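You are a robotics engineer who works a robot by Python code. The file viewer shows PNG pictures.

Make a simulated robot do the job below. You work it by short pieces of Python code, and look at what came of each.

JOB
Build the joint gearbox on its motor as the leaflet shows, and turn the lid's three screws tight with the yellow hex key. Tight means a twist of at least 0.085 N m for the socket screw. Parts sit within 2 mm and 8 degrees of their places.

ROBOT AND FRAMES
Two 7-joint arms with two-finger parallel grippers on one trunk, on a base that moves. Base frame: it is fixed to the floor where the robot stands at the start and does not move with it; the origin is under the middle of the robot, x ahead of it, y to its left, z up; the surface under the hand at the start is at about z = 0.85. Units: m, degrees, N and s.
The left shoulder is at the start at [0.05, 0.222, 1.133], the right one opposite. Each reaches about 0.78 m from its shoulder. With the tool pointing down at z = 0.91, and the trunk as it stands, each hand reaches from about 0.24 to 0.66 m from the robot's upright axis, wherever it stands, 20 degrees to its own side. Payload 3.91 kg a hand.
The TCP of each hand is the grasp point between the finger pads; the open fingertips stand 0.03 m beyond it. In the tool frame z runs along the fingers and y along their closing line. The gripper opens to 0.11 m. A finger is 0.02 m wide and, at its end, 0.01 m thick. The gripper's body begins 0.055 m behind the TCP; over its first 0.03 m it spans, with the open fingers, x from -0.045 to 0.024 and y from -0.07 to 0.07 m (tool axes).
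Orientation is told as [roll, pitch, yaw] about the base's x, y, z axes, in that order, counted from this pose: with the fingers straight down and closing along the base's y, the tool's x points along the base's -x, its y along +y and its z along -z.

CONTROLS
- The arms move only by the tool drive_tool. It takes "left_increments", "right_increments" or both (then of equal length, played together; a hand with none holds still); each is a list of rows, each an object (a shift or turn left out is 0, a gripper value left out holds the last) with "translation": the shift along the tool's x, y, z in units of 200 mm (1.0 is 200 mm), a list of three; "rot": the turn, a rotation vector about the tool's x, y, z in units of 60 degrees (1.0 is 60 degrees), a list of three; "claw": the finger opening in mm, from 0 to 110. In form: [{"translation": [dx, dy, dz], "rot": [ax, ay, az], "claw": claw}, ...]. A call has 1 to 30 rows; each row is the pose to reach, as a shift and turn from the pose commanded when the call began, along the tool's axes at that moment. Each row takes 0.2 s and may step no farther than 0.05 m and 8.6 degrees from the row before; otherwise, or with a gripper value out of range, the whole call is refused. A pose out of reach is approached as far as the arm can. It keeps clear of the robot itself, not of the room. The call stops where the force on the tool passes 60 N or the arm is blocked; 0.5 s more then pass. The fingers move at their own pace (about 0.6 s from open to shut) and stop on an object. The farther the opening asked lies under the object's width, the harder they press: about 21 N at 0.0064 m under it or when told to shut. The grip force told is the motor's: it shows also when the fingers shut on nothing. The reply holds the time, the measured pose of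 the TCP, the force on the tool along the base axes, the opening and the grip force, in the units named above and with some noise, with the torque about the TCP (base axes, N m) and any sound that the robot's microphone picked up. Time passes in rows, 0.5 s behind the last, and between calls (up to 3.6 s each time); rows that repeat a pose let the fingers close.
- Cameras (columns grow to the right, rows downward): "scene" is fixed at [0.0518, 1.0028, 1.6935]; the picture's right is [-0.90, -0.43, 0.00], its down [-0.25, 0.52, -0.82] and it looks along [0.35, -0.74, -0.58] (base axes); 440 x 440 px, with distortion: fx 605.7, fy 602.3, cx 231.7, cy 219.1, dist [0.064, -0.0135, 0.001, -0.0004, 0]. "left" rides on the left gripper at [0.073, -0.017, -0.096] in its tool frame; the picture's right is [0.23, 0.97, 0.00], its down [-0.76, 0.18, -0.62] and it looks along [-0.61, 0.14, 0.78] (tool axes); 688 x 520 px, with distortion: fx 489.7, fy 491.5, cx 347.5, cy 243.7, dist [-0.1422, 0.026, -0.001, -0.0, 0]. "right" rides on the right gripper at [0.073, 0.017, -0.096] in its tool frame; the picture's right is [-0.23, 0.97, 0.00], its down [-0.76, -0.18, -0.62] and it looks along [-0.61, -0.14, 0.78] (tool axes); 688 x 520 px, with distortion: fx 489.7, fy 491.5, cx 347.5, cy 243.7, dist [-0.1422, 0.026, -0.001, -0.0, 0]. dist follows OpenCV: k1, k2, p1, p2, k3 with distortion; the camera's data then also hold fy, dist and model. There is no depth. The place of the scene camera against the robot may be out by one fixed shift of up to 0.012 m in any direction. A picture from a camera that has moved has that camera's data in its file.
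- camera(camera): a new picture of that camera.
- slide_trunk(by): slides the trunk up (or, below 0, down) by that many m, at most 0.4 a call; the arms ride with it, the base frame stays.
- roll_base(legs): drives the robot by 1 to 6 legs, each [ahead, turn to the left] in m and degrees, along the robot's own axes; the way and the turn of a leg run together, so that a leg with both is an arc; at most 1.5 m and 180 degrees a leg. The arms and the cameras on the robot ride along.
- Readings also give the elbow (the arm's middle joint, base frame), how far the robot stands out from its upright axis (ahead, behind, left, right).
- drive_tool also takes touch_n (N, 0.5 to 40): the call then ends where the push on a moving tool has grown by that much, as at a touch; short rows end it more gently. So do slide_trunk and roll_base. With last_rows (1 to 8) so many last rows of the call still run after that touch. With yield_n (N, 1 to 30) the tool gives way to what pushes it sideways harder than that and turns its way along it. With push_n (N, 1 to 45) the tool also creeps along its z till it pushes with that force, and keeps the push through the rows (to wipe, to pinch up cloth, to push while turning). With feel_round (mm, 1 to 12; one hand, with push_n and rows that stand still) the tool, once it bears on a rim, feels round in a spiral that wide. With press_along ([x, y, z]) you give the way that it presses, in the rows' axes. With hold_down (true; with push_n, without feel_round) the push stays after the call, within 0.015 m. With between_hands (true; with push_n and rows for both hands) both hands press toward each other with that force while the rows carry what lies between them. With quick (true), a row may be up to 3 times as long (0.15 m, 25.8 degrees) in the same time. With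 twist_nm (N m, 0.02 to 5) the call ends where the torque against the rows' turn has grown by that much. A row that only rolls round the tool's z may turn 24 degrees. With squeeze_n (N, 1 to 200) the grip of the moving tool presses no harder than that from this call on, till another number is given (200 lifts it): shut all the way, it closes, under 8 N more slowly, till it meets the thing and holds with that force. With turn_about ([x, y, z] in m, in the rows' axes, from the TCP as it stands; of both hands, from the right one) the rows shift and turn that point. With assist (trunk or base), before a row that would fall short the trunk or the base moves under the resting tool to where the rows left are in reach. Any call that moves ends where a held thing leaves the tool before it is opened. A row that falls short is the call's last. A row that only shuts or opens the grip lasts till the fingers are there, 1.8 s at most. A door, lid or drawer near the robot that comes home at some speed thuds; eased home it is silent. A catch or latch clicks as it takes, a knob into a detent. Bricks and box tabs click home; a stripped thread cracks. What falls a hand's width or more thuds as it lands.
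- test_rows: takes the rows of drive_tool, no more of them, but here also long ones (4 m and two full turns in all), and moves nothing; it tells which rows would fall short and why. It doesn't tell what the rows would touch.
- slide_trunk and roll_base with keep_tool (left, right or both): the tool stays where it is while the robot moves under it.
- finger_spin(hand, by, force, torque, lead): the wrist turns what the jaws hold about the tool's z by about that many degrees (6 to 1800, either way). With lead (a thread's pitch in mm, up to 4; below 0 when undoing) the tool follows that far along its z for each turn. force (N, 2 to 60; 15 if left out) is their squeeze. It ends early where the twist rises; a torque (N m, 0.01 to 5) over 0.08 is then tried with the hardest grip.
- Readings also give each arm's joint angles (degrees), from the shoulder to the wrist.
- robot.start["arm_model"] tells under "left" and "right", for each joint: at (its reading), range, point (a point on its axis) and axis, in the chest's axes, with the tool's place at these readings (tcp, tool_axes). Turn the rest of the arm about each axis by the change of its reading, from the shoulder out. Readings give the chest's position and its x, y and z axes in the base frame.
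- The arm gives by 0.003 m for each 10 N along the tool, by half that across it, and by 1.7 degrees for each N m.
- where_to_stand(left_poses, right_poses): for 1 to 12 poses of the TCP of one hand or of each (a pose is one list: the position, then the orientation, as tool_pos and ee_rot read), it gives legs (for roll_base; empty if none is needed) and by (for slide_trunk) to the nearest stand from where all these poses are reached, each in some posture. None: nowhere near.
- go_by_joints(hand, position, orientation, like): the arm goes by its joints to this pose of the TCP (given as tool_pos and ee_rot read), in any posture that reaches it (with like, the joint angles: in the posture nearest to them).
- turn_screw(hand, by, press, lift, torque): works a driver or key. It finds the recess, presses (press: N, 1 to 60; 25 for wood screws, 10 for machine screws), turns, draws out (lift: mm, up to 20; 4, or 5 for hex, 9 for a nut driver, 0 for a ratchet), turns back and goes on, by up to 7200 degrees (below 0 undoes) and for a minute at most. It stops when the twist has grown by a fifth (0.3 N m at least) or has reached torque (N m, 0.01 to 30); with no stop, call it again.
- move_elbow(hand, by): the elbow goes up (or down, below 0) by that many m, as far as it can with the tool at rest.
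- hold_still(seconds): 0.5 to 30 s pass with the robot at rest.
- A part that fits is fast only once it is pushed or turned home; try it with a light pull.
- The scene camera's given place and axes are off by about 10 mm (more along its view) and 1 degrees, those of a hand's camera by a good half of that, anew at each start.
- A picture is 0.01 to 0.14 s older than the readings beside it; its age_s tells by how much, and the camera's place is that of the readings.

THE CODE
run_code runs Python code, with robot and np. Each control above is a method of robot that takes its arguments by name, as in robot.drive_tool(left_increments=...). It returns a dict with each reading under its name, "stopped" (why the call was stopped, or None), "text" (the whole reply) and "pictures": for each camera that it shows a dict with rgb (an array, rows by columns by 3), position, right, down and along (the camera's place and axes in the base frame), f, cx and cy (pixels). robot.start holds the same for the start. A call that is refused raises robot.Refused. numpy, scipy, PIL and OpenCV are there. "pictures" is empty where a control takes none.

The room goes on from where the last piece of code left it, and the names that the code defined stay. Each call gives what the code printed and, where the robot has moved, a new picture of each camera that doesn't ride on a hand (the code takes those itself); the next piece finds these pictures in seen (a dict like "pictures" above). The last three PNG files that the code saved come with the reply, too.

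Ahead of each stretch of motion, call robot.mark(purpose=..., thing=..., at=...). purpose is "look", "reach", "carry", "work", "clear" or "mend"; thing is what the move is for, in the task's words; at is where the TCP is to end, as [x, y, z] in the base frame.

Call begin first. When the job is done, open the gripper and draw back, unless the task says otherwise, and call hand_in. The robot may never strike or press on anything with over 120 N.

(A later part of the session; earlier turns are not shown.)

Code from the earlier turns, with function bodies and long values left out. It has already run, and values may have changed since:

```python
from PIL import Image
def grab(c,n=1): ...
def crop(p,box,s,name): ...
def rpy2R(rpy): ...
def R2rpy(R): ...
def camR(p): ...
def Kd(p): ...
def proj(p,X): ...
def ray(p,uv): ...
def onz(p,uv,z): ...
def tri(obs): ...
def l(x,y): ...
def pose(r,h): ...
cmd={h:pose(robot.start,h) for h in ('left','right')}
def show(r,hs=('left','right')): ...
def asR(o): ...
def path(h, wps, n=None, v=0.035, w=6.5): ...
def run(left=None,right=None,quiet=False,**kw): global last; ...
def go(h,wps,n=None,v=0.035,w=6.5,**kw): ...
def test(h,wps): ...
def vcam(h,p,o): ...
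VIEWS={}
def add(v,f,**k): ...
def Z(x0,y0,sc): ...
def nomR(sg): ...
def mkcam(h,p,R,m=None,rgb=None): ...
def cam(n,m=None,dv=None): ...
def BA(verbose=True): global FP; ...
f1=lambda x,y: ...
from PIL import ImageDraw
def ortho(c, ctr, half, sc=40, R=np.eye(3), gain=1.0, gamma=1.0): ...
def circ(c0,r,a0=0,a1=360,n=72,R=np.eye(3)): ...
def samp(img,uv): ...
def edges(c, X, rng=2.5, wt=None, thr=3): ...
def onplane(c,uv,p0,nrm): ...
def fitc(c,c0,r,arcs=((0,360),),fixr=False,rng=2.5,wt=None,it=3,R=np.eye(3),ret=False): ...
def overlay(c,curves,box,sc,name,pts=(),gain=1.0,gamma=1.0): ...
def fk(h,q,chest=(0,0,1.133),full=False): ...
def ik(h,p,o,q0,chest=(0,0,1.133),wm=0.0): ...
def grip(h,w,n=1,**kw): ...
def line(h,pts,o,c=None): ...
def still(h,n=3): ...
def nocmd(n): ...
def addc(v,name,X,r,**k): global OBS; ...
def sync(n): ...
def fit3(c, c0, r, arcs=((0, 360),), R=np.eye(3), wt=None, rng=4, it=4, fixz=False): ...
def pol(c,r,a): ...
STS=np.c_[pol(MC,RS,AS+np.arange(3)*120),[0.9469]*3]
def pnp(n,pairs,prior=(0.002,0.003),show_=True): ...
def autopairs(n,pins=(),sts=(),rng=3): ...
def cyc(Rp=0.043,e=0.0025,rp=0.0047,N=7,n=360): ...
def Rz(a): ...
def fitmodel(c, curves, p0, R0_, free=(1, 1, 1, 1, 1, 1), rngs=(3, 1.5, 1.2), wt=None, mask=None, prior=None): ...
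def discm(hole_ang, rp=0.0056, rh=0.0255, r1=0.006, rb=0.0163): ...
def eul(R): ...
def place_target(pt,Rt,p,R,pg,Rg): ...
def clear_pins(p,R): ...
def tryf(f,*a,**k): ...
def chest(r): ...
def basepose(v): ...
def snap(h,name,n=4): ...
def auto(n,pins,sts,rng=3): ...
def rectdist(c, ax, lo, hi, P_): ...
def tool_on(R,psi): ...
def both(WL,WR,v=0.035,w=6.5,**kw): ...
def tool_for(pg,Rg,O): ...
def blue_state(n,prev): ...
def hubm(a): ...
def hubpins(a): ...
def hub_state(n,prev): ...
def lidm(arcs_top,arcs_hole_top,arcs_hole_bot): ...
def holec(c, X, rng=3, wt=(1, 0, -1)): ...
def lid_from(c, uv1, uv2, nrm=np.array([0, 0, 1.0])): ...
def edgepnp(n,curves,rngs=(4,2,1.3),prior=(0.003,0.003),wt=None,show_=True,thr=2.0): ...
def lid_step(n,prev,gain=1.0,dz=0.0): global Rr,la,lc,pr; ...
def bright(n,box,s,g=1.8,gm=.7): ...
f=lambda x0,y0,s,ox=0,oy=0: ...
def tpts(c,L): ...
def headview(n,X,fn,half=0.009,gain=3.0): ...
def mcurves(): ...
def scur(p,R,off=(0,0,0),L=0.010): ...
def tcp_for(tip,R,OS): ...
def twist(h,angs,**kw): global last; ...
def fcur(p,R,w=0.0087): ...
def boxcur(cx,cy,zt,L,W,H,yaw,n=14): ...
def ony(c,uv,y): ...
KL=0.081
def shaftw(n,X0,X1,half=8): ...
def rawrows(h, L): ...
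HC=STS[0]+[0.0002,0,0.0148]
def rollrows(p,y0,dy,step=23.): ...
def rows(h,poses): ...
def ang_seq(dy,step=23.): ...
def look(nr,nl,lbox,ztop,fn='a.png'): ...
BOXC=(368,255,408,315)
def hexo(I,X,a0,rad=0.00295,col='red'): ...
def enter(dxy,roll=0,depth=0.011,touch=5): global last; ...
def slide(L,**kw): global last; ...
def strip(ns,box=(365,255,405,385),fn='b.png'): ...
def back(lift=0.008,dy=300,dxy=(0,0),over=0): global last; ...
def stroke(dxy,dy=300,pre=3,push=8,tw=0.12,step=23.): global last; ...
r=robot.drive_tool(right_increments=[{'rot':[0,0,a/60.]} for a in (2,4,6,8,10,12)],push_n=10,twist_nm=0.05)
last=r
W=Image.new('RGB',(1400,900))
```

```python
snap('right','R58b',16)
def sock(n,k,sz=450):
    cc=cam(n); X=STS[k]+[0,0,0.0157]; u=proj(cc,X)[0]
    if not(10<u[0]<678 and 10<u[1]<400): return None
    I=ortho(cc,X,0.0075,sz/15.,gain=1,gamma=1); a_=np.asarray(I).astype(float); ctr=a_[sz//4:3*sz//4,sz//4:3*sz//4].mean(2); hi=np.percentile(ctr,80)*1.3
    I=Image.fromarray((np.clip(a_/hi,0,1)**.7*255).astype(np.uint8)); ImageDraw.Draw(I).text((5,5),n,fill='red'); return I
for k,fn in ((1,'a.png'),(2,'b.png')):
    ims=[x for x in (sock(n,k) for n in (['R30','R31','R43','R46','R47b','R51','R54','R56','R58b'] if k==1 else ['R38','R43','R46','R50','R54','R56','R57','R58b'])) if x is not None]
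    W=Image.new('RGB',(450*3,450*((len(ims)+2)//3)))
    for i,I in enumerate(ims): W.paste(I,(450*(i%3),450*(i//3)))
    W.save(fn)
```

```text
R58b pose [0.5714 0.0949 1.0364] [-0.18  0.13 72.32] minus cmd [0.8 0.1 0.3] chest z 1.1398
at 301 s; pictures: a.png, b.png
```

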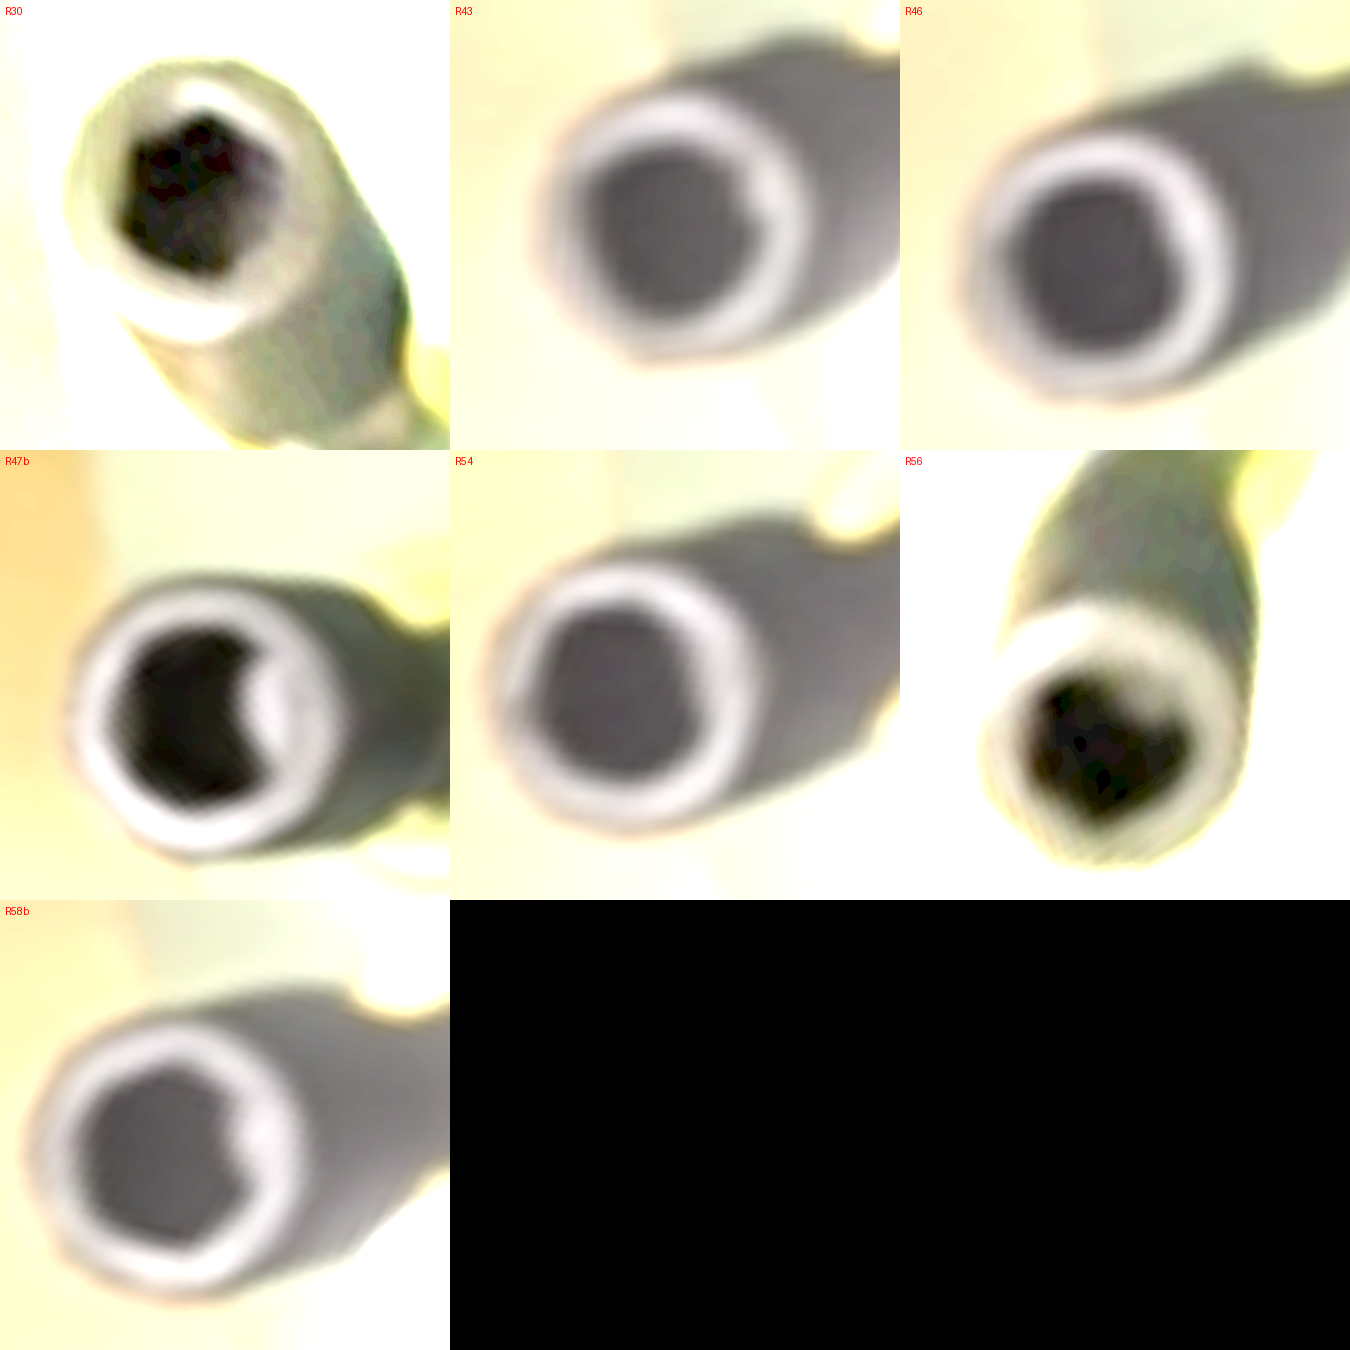

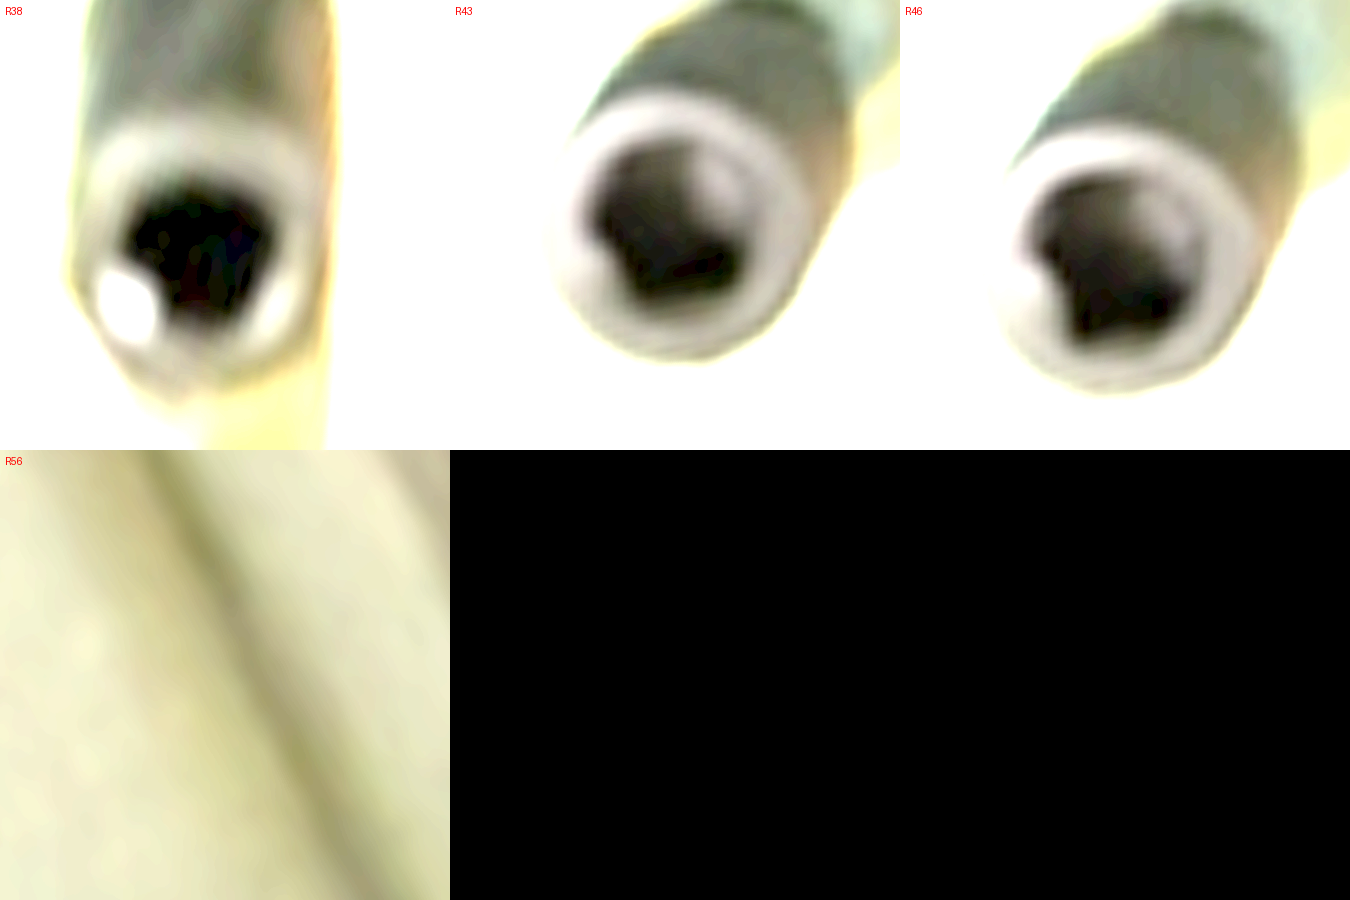

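```python
def transfer(Hfrom,Hto,yaw_from,yaw_to,zc=1.055,zh=None,dz=0.004):
    # yaw values unwrapped; cmd is re-estimated as the screw axis minus the press
    p,R=cmd['right']; cmd['right']=(np.r_[Hfrom[:2],p[2]-dz],rpy2R([0,0,yaw_from]))
    p0=cmd['right'][0]; y=yaw_from; L=[]
    y+=2; L.append((p0+[0,0,0.004],rpy2R([0,0,y]),None)); L.append((p0+[0,0,0.013],rpy2R([0,0,y]),None))
    a=np.r_[Hfrom[:2],zc]; b=np.r_[Hto[:2],zc]
    for s,dy,z in ((0.04,5,zc-0.002),(0.27,8,zc),(0.6,8,zc+0.001),(0.88,8,zc),(1.0,8,zc-0.002)):
        y+=dy; q=a+(b-a)*s; q[2]=z; L.append((q,rpy2R([0,0,y]),None))
    q=L[-1][0]; rest=yaw_to-6-y; n=int(np.ceil(rest/23.5))
    for i in range(1,n+1): L.append((q,rpy2R([0,0,y+rest*i/n]),None))
    L.append((np.r_[q[:2],zh],rpy2R([0,0,yaw_to]),None))
    return L
HA=STS[1]+[0.0002,0,0.0157]; HB=STS[2]+[0.0002,0,0.0157]
L=transfer(HC,HA,72.3-360,22,zh=HA[2]+KL+0.004)
t=robot.test_rows(right_increments=rows('right',L)); print(len(L),t['text'])
robot.mark(purpose='carry',thing='yellow hex key',at=list(L[-1][0]))
if 'every row' in t['text']:
    r=run(right=L)
    snap('right','R59',8); snap('left','L77')
    BOXA=(265,225,305,285)
    look('R59','L77',BOXA,HA[2])
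    bright('L77',(200,160,500,380),4.5,1.3,.8).save('b.png')
    bright('R59',(0,0,688,420),2,1.3,.8).save('c.png')
```

```text
20 every row is in reach
t 305.3 stopped: None
  right [0.5054, 0.1591, 1.0453] [0.1, -0.3, 21.7] F [0.1, -0.2, -0.8] T [0.02, 0.02, 0.02] w 0.0154 g 21.0 q [100.1, -19.2, -83.2, 51.9, -84.7, 98.4, -129.5]
R59 pose [0.5053 0.1601 1.0453] [ 0.06 -0.22 21.72] minus cmd [ 1.1 -0.2 -2.3] chest z 1.1403
L77 pose [0.5243 0.3067 0.9939] [  5.01 -34.77 -98.79] minus cmd [-0.7 -0.3 -0.1] chest z 1.1403
at 305 s; pictures: scene, a.png, b.png, c.png
```

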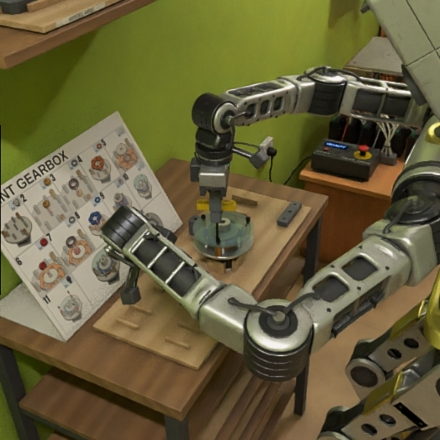

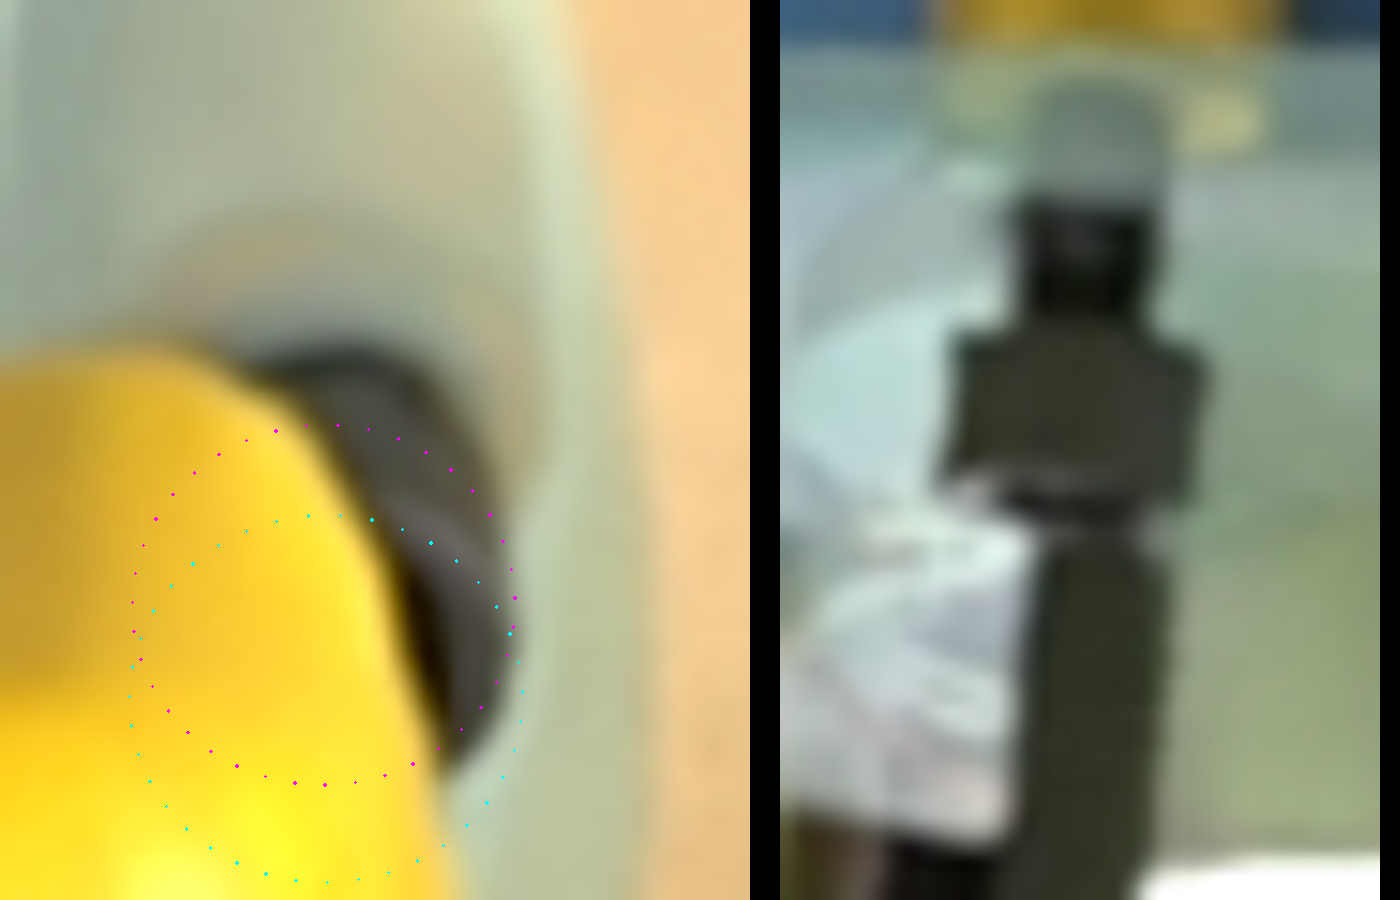

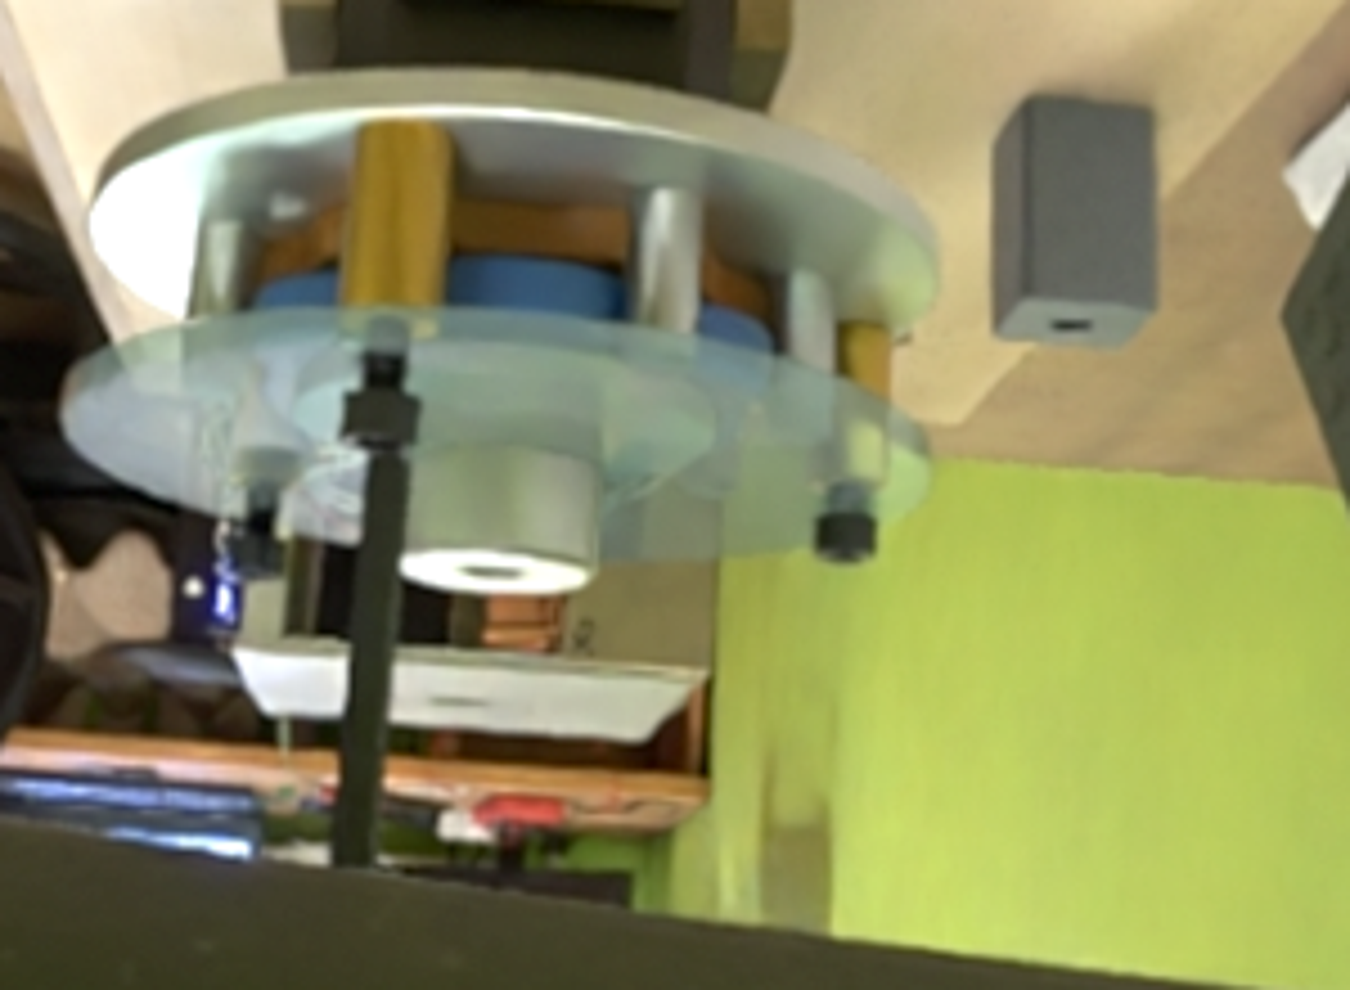

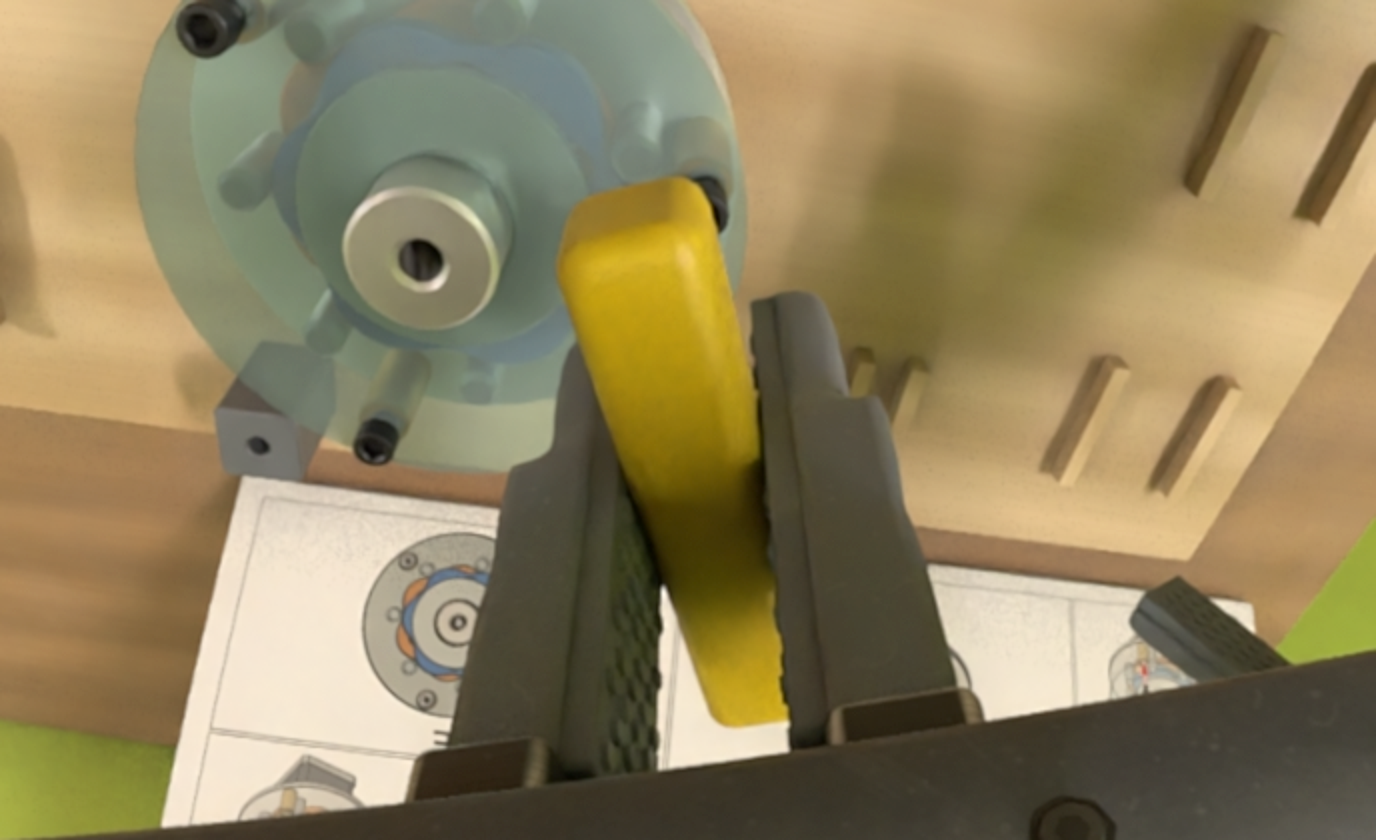

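```python
robot.mark(purpose='work',thing='lid screw (left one) with the yellow hex key',at=list(STS[1]+[0,0,0.088]))
def enter2(dxy,depth=0.010,touch=5):
    global last
    R_=cmd['right'][1]; t0=R_.T@np.r_[dxy,0]
    L=[{'translation':[float(x) for x in (t0+[0,0,d])/0.2]} for d in [0]+list(np.arange(0.002,depth+1e-6,0.003))]
    r=robot.drive_tool(right_increments=L,touch_n=touch); last=r; cmd['right']=pose(r,'right'); show(r,['right']); return r
r=enter2([-0.0014,-0.0001],depth=0.011)
snap('right','R60'); snap('left','L78')
look('R60','L78',BOXA,HA[2])
```

```text
t 306.5 stopped: stopped in row 4 (right hand): the force on the tool changed by as much as was asked; the commanded pose now lies on the row's line, as far along as the tool got
  right [0.5017, 0.1607, 1.0431] [0.0, -0.3, 21.5] F [-0.3, -1.0, 0.9] T [0.01, -0.02, -0.04] w 0.0154 g 20.8 q [100.0, -19.2, -83.3, 52.5, -84.7, 98.2, -128.8]
R60 pose [0.5029 0.162  1.0435] [ 0.03 -0.27 21.56] minus cmd [1.2 1.3 0.4] chest z 1.1403
L78 pose [0.5243 0.3067 0.9939] [  5.01 -34.74 -98.79] minus cmd [-0.7 -0.3 -0.1] chest z 1.1403
at 306 s; pictures: scene, a.png
```

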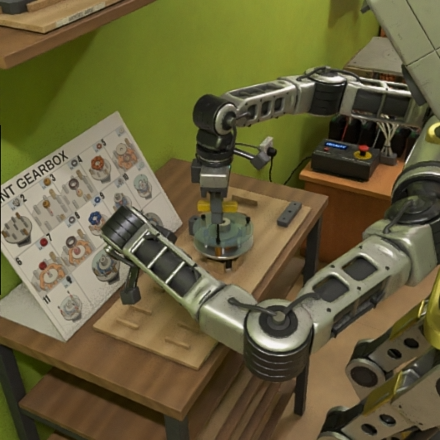

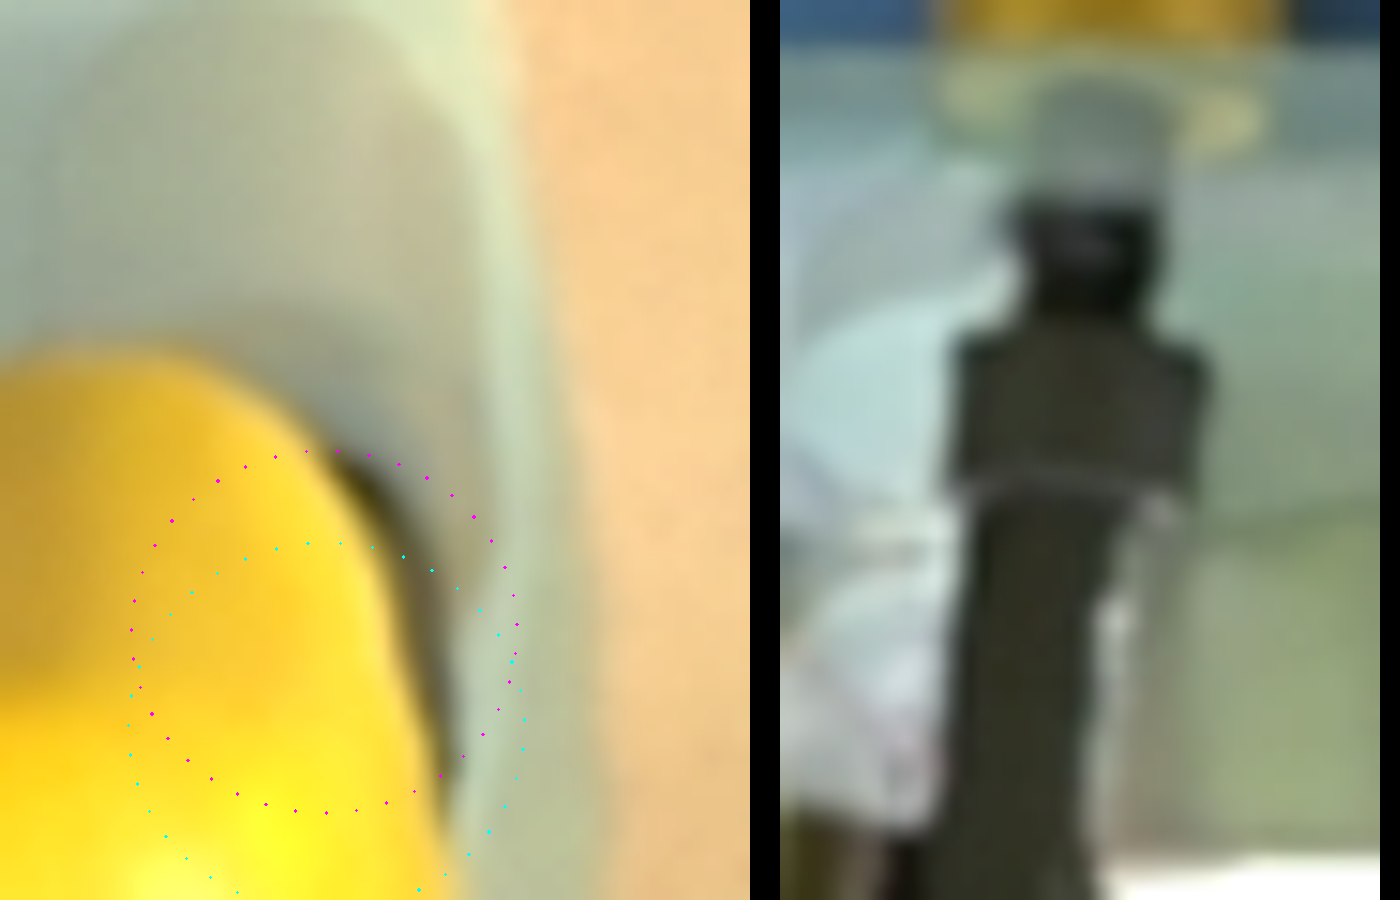

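```python
r=slide([(0.0003,-0.0005),(0.0006,-0.001),(0.0009,-0.0015),(0.0009,-0.0016),(0.0009,-0.0016)],push_n=4)
snap('right','R61'); snap('left','L79')
look('R61','L79',BOXA,HA[2])
```

```text
t 307.9 stopped: None
  right [0.5024, 0.1604, 1.0401] [0.1, -0.3, 21.5] F [0.1, 0.3, 1.8] T [0.07, -0.02, 0.04] w 0.0154 g 21.0 q [99.5, -18.8, -83.5, 53.0, -84.9, 97.8, -128.7]
R61 pose [0.5034 0.1603 1.0399] [ 0.11 -0.26 21.5 ] minus cmd [ 1.  -0.1 -0.2] chest z 1.1403
L79 pose [0.5242 0.3067 0.9939] [  5.01 -34.77 -98.79] minus cmd [-0.8 -0.3 -0.1] chest z 1.1403
at 308 s; pictures: scene, a.png
```

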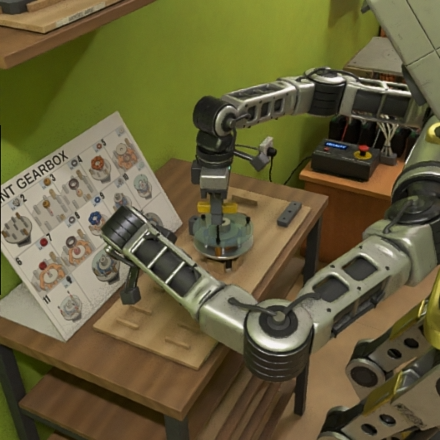

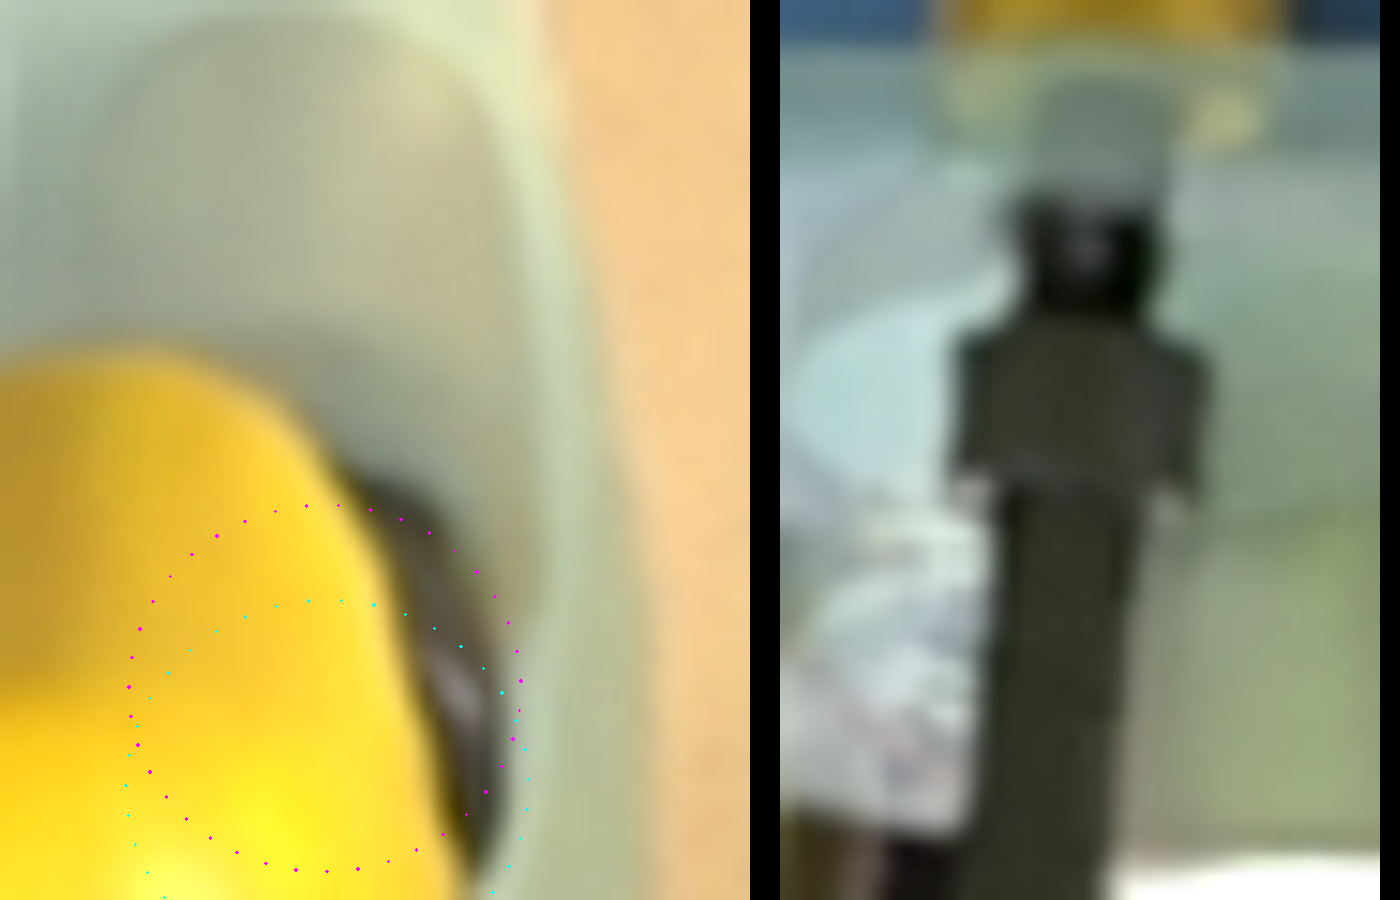

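```python
Lt=[{'rot':[0,0,a/60.]} for a in ang_seq(296)]
print(robot.test_rows(right_increments=Lt)['text'])
r=stroke([0,0],dy=296,pre=1)
snap('right','R62'); snap('left','L80')
look('R62','L80',BOXA,HA[2]-0.0008)
```

```text
every row is in reach
t 311.8 stopped: None
  right [0.5029, 0.1613, 1.0395] [0.0, 0.0, 85.9] F [-1.6, 0.4, 9.8] T [0.02, 0.11, 0.03] w 0.0154 g 20.9 q [105.8, -19.2, -94.1, 51.8, -72.4, 92.1, 165.1]
R62 pose [0.5035 0.1618 1.0395] [ 0.06  0.   85.86] minus cmd [ 0.6  0.5 -0. ] chest z 1.1398
L80 pose [0.5239 0.3067 0.9939] [  5.06 -34.73 -98.8 ] minus cmd [-1.1 -0.3 -0.1] chest z 1.1398
at 312 s; pictures: scene, a.png
```

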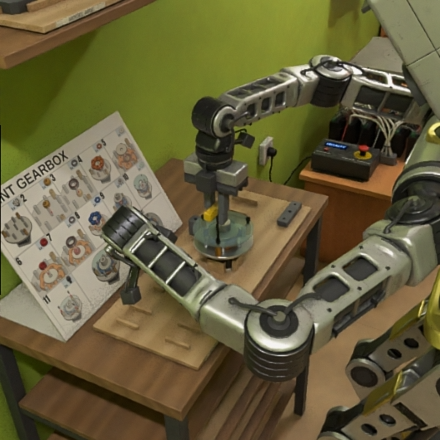

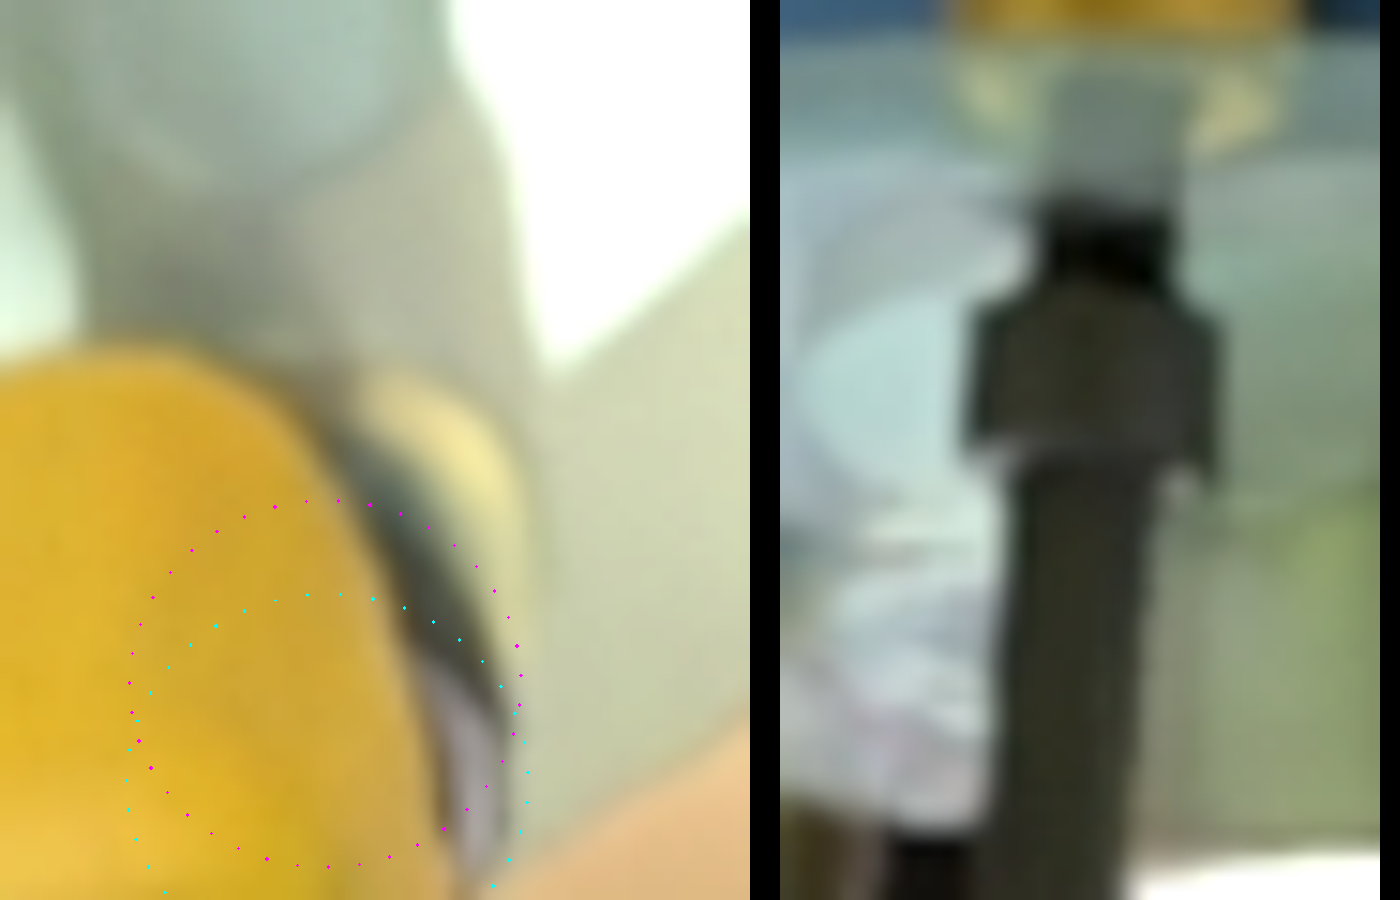

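```python
r=back(lift=0.011,over=0)
snap('right','R63'); snap('left','L81')
look('R63','L81',BOXA,HA[2]-0.0008)
```

```text
t 315.6 stopped: None
  right [0.5047, 0.1597, 1.046] [0.0, 0.0, 25.5] F [0.1, 0.0, -0.3] T [-0.01, 0.03, -0.01] w 0.0154 g 21.2 q [100.4, -19.4, -83.5, 51.5, -84.1, 98.5, -133.6]
R63 pose [0.5051 0.1605 1.0459] [-0.07  0.   25.52] minus cmd [ 0.4  0.8 -0.1] chest z 1.1394
L81 pose [0.5243 0.3066 0.9936] [  5.01 -34.73 -98.79] minus cmd [-0.7 -0.4 -0.4] chest z 1.1394
at 316 s; pictures: scene, a.png
```

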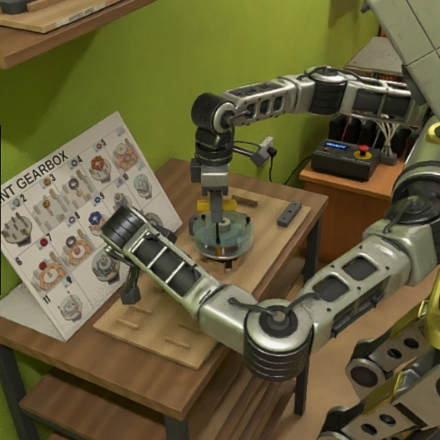

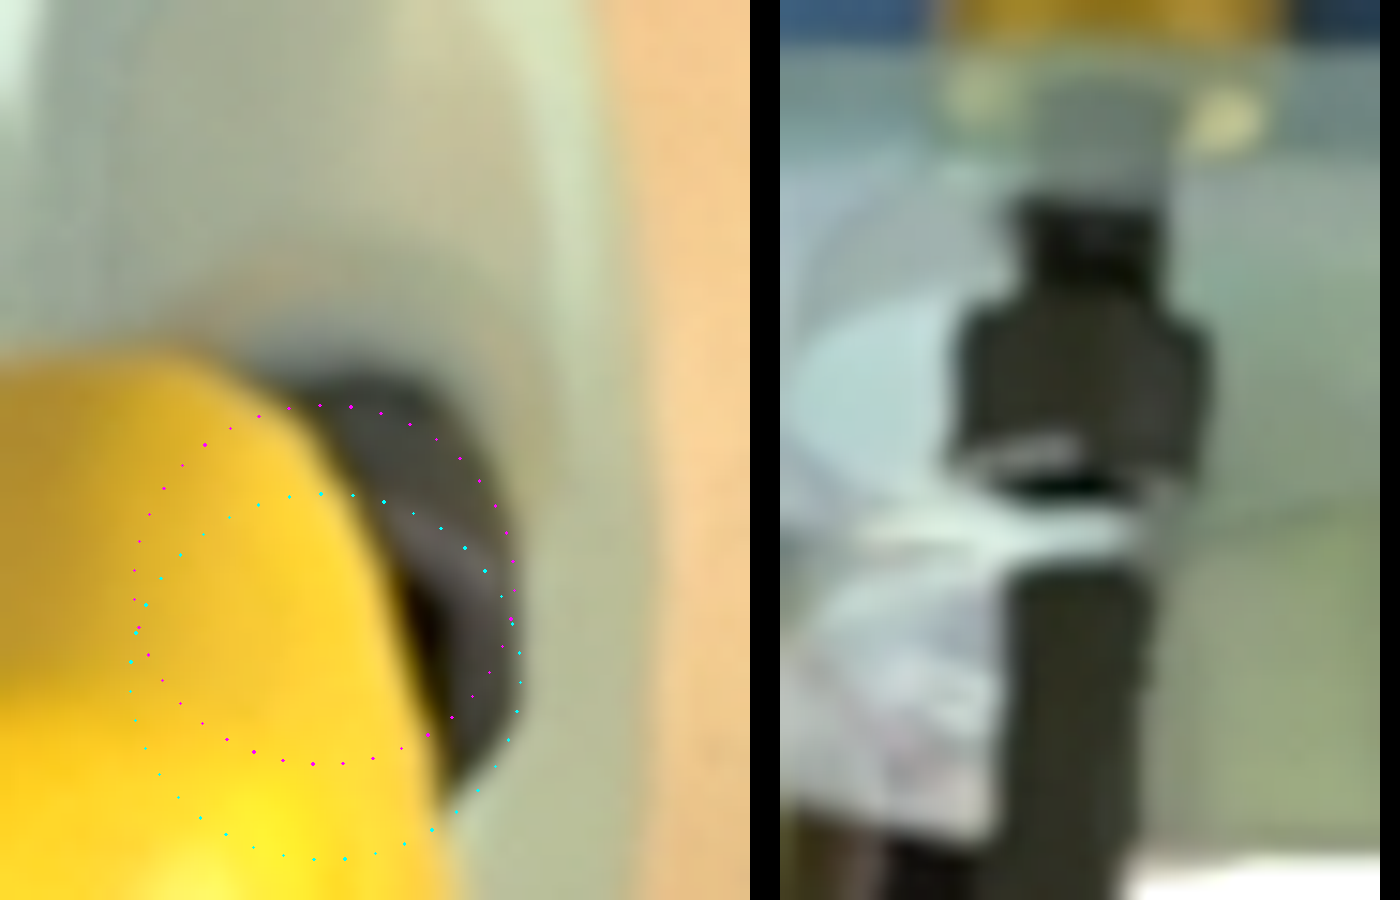

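```python
r=stroke([-0.0003,0],dy=300,pre=3)
snap('right','R64'); snap('left','L82')
look('R64','L82',BOXA,HA[2]-0.0016)
```

```text
t 319.8 stopped: None
  right [0.5035, 0.1601, 1.0388] [0.1, 0.2, 85.7] F [-1.2, 0.5, 6.5] T [0.02, 0.04, 0.0] w 0.0154 g 21.0 q [106.4, -19.5, -95.3, 51.7, -71.2, 91.5, 165.1]
R64 pose [0.5033 0.161  1.0388] [ 0.02  0.26 85.7 ] minus cmd [-0.2  0.9 -0. ] chest z 1.1394
L82 pose [0.524  0.3066 0.9937] [  5.02 -34.73 -98.79] minus cmd [-1.  -0.4 -0.3] chest z 1.1394
at 320 s; pictures: scene, a.png
```

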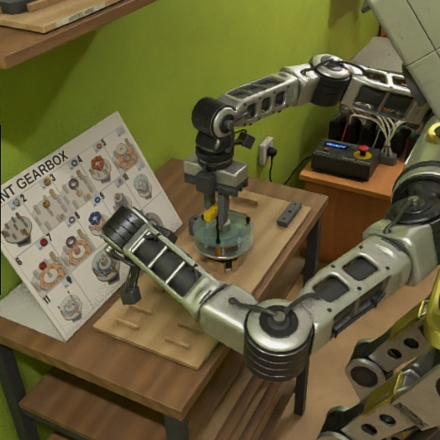

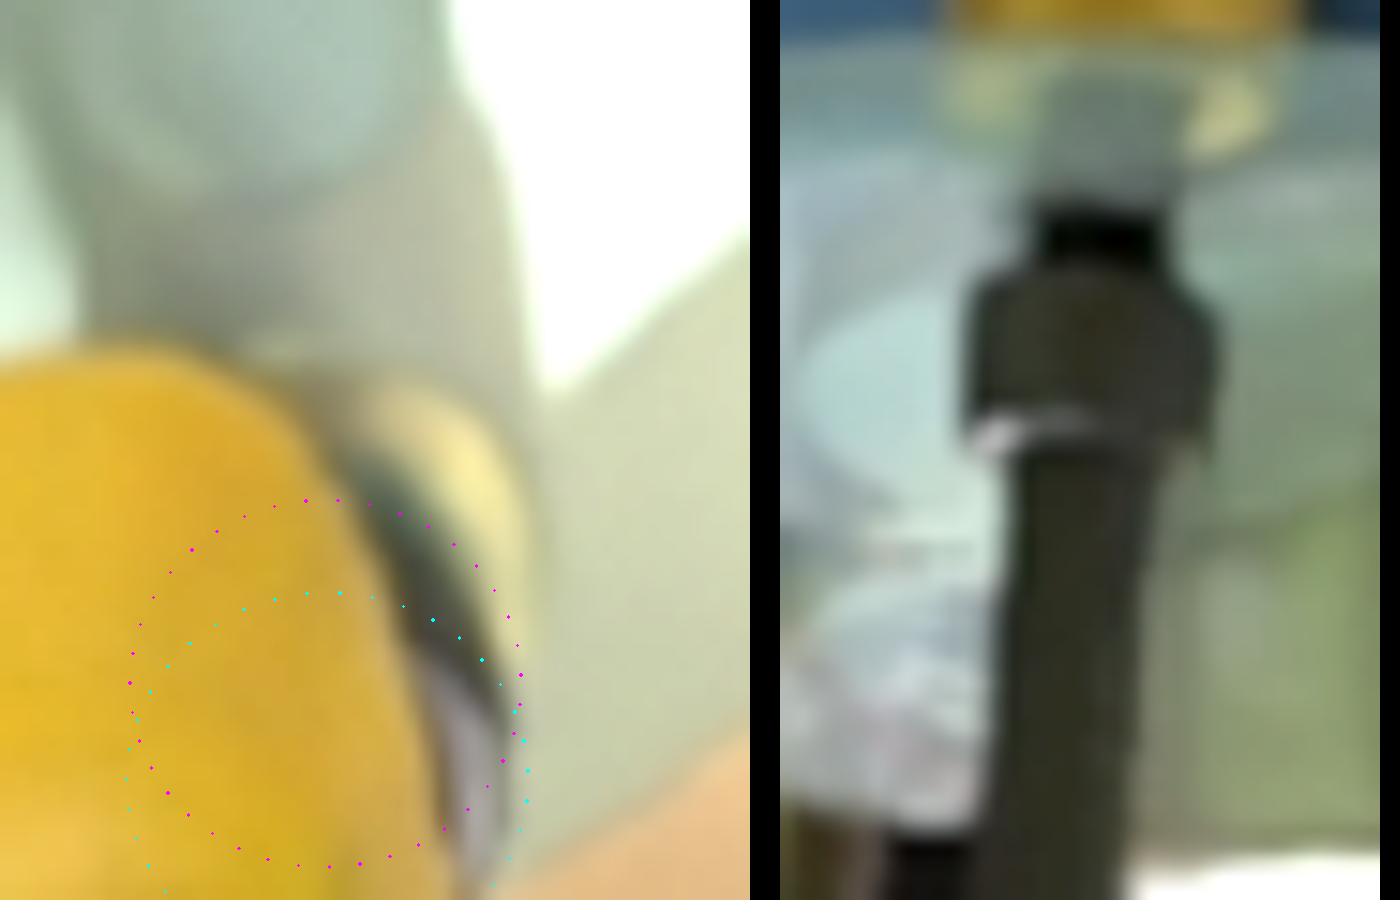

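```python
def redge(n,ztop):
    c=cam(n); p,R=c['tool']; X=p+R[:,2]*(p[2]-ztop); uv=proj(c,circ(X,0.005,n=90)); i=uv[:,0].argmax(); u0,v0=uv[i]
    d=np.arange(-7,9,0.1); best=[]
    for v in np.arange(v0-6,v0+4.1,1.0):
        S=samp(c['rgb'],np.c_[u0+d,np.full(len(d),v)]).astype(float)[:,1]; g=S[10:]-S[:-10]; j=g.argmax(); best.append(d[5+j])
    return (np.percentile(best,80)+0.55)*0.39
print([(n,round(redge(n,z),2)) for n,z in (('R47',0.9606),('R51',0.9598),('R53',0.959),('R55',0.958),('R59',HA[2]),('R63',HA[2]-.0008))])
cnt=[65,83]
def sn():
    nr,nl='R%d'%cnt[0],'L%d'%cnt[1]; cnt[0]+=1; cnt[1]+=1
    import io,contextlib
    with contextlib.redirect_stdout(io.StringIO()): snap('right',nr); snap('left',nl)
    return nr,nl
def cycles(H,done,n,box,fn='b.png'):
    ims=[]
    for k in range(n):
        zt=H[2]-0.00083*done; F=np.array(last['right_force'][:2])
        back(lift=0.011,over=0); nr,nl=sn(); e=redge(nr,zt); zt_hover=VIEWS[nr]['bp'][0][2]-KL-zt
        print('   hover',nr,nl,'side error %.2f mm, gap %.1f mm'%(e,zt_hover*1e3))
        if abs(e)>1.9 or zt_hover<0.001: print('check'); look(nr,nl,box,zt); return done
        rt=cam(nr)['right'][:2]; rt=rt/np.linalg.norm(rt)
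        dxy=np.clip(F*0.0002,-0.0004,0.0004)+rt*np.sign(e)*max(0,abs(e)-0.7)*0.0006
        r=stroke(dxy,dy=300,pre=3); done+=1; nr,nl=sn(); zt=H[2]-0.00083*done
        dep=zt-(VIEWS[nr]['bp'][0][2]-KL); print('   stroke',done,nr,nl,'depth %.1f mm'%(dep*1e3))
        look(nr,nl,box,zt); ims.append(Image.open('a.png').resize((700,450)))
        W=Image.new('RGB',(1400,900))
        for i,I in enumerate(ims): W.paste(I,(700*(i%2),450*(i//2)))
        W.save(fn)
        if r['stopped'] or dep<0.0: return done
    return done
doneA=cycles(HA,2,3,BOXA)
```

```text
[('R47', np.float64(1.85)), ('R51', np.float64(-0.06)), ('R53', np.float64(0.96)), ('R55', np.float64(-0.37)), ('R59', np.float64(-0.02)), ('R63', np.float64(0.25))]
t 323.6 stopped: None
  right [0.5029, 0.1599, 1.0469] [-0.1, 0.1, 25.7] F [-0.7, 0.9, -0.1] T [0.0, 0.0, -0.01] w 0.0154 g 21.0 q [100.7, -19.3, -83.7, 51.8, -83.7, 98.4, -133.6]
   hover R65 L83 side error 0.29 mm, gap 4.5 mm
t 327.7 stopped: None
  right [0.5042, 0.1597, 1.0376] [-0.2, -0.3, 85.8] F [0.6, -0.1, 5.9] T [-0.01, -0.03, 0.04] w 0.0154 g 21.1 q [106.8, -18.9, -95.8, 53.0, -70.7, 90.5, 165.4]
   stroke 3 R66 L84 depth 3.1 mm
t 331.5 stopped: None
  right [0.5022, 0.1591, 1.0445] [0.0, -0.2, 25.7] F [0.8, 0.5, 0.1] T [0.01, 0.01, -0.02] w 0.0154 g 20.7 q [100.5, -18.8, -84.0, 53.0, -83.8, 97.8, -132.8]
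   hover R67 L85 side error -0.14 mm, gap 2.8 mm
t 335.7 stopped: None
  right [0.5028, 0.1603, 1.036] [-0.3, -0.1, 85.7] F [0.6, -0.2, 10.1] T [-0.03, 0.03, 0.03] w 0.0154 g 21.3 q [106.9, -19.0, -96.3, 52.9, -70.4, 90.3, 165.5]
   stroke 4 R68 L86 depth 4.2 mm
t 339.6 stopped: None
  right [0.5038, 0.16, 1.0438] [0.0, -0.1, 25.5] F [-0.7, -0.8, -1.0] T [0.01, 0.0, -0.02] w 0.0154 g 20.7 q [100.6, -19.2, -84.1, 52.2, -83.6, 97.9, -133.1]
   hover R69 L87 side error -0.53 mm, gap 3.3 mm
t 343.8 stopped: None
  right [0.5027, 0.1598, 1.0366] [-0.2, -0.3, 85.5] F [-1.1, 1.3, 5.4] T [0.08, 0.09, 0.01] w 0.0154 g 20.8 q [106.8, -18.7, -96.3, 53.3, -70.3, 90.0, 165.7]
   stroke 5 R70 L88 depth 2.5 mm
at 344 s; pictures: scene, a.png, b.png
```

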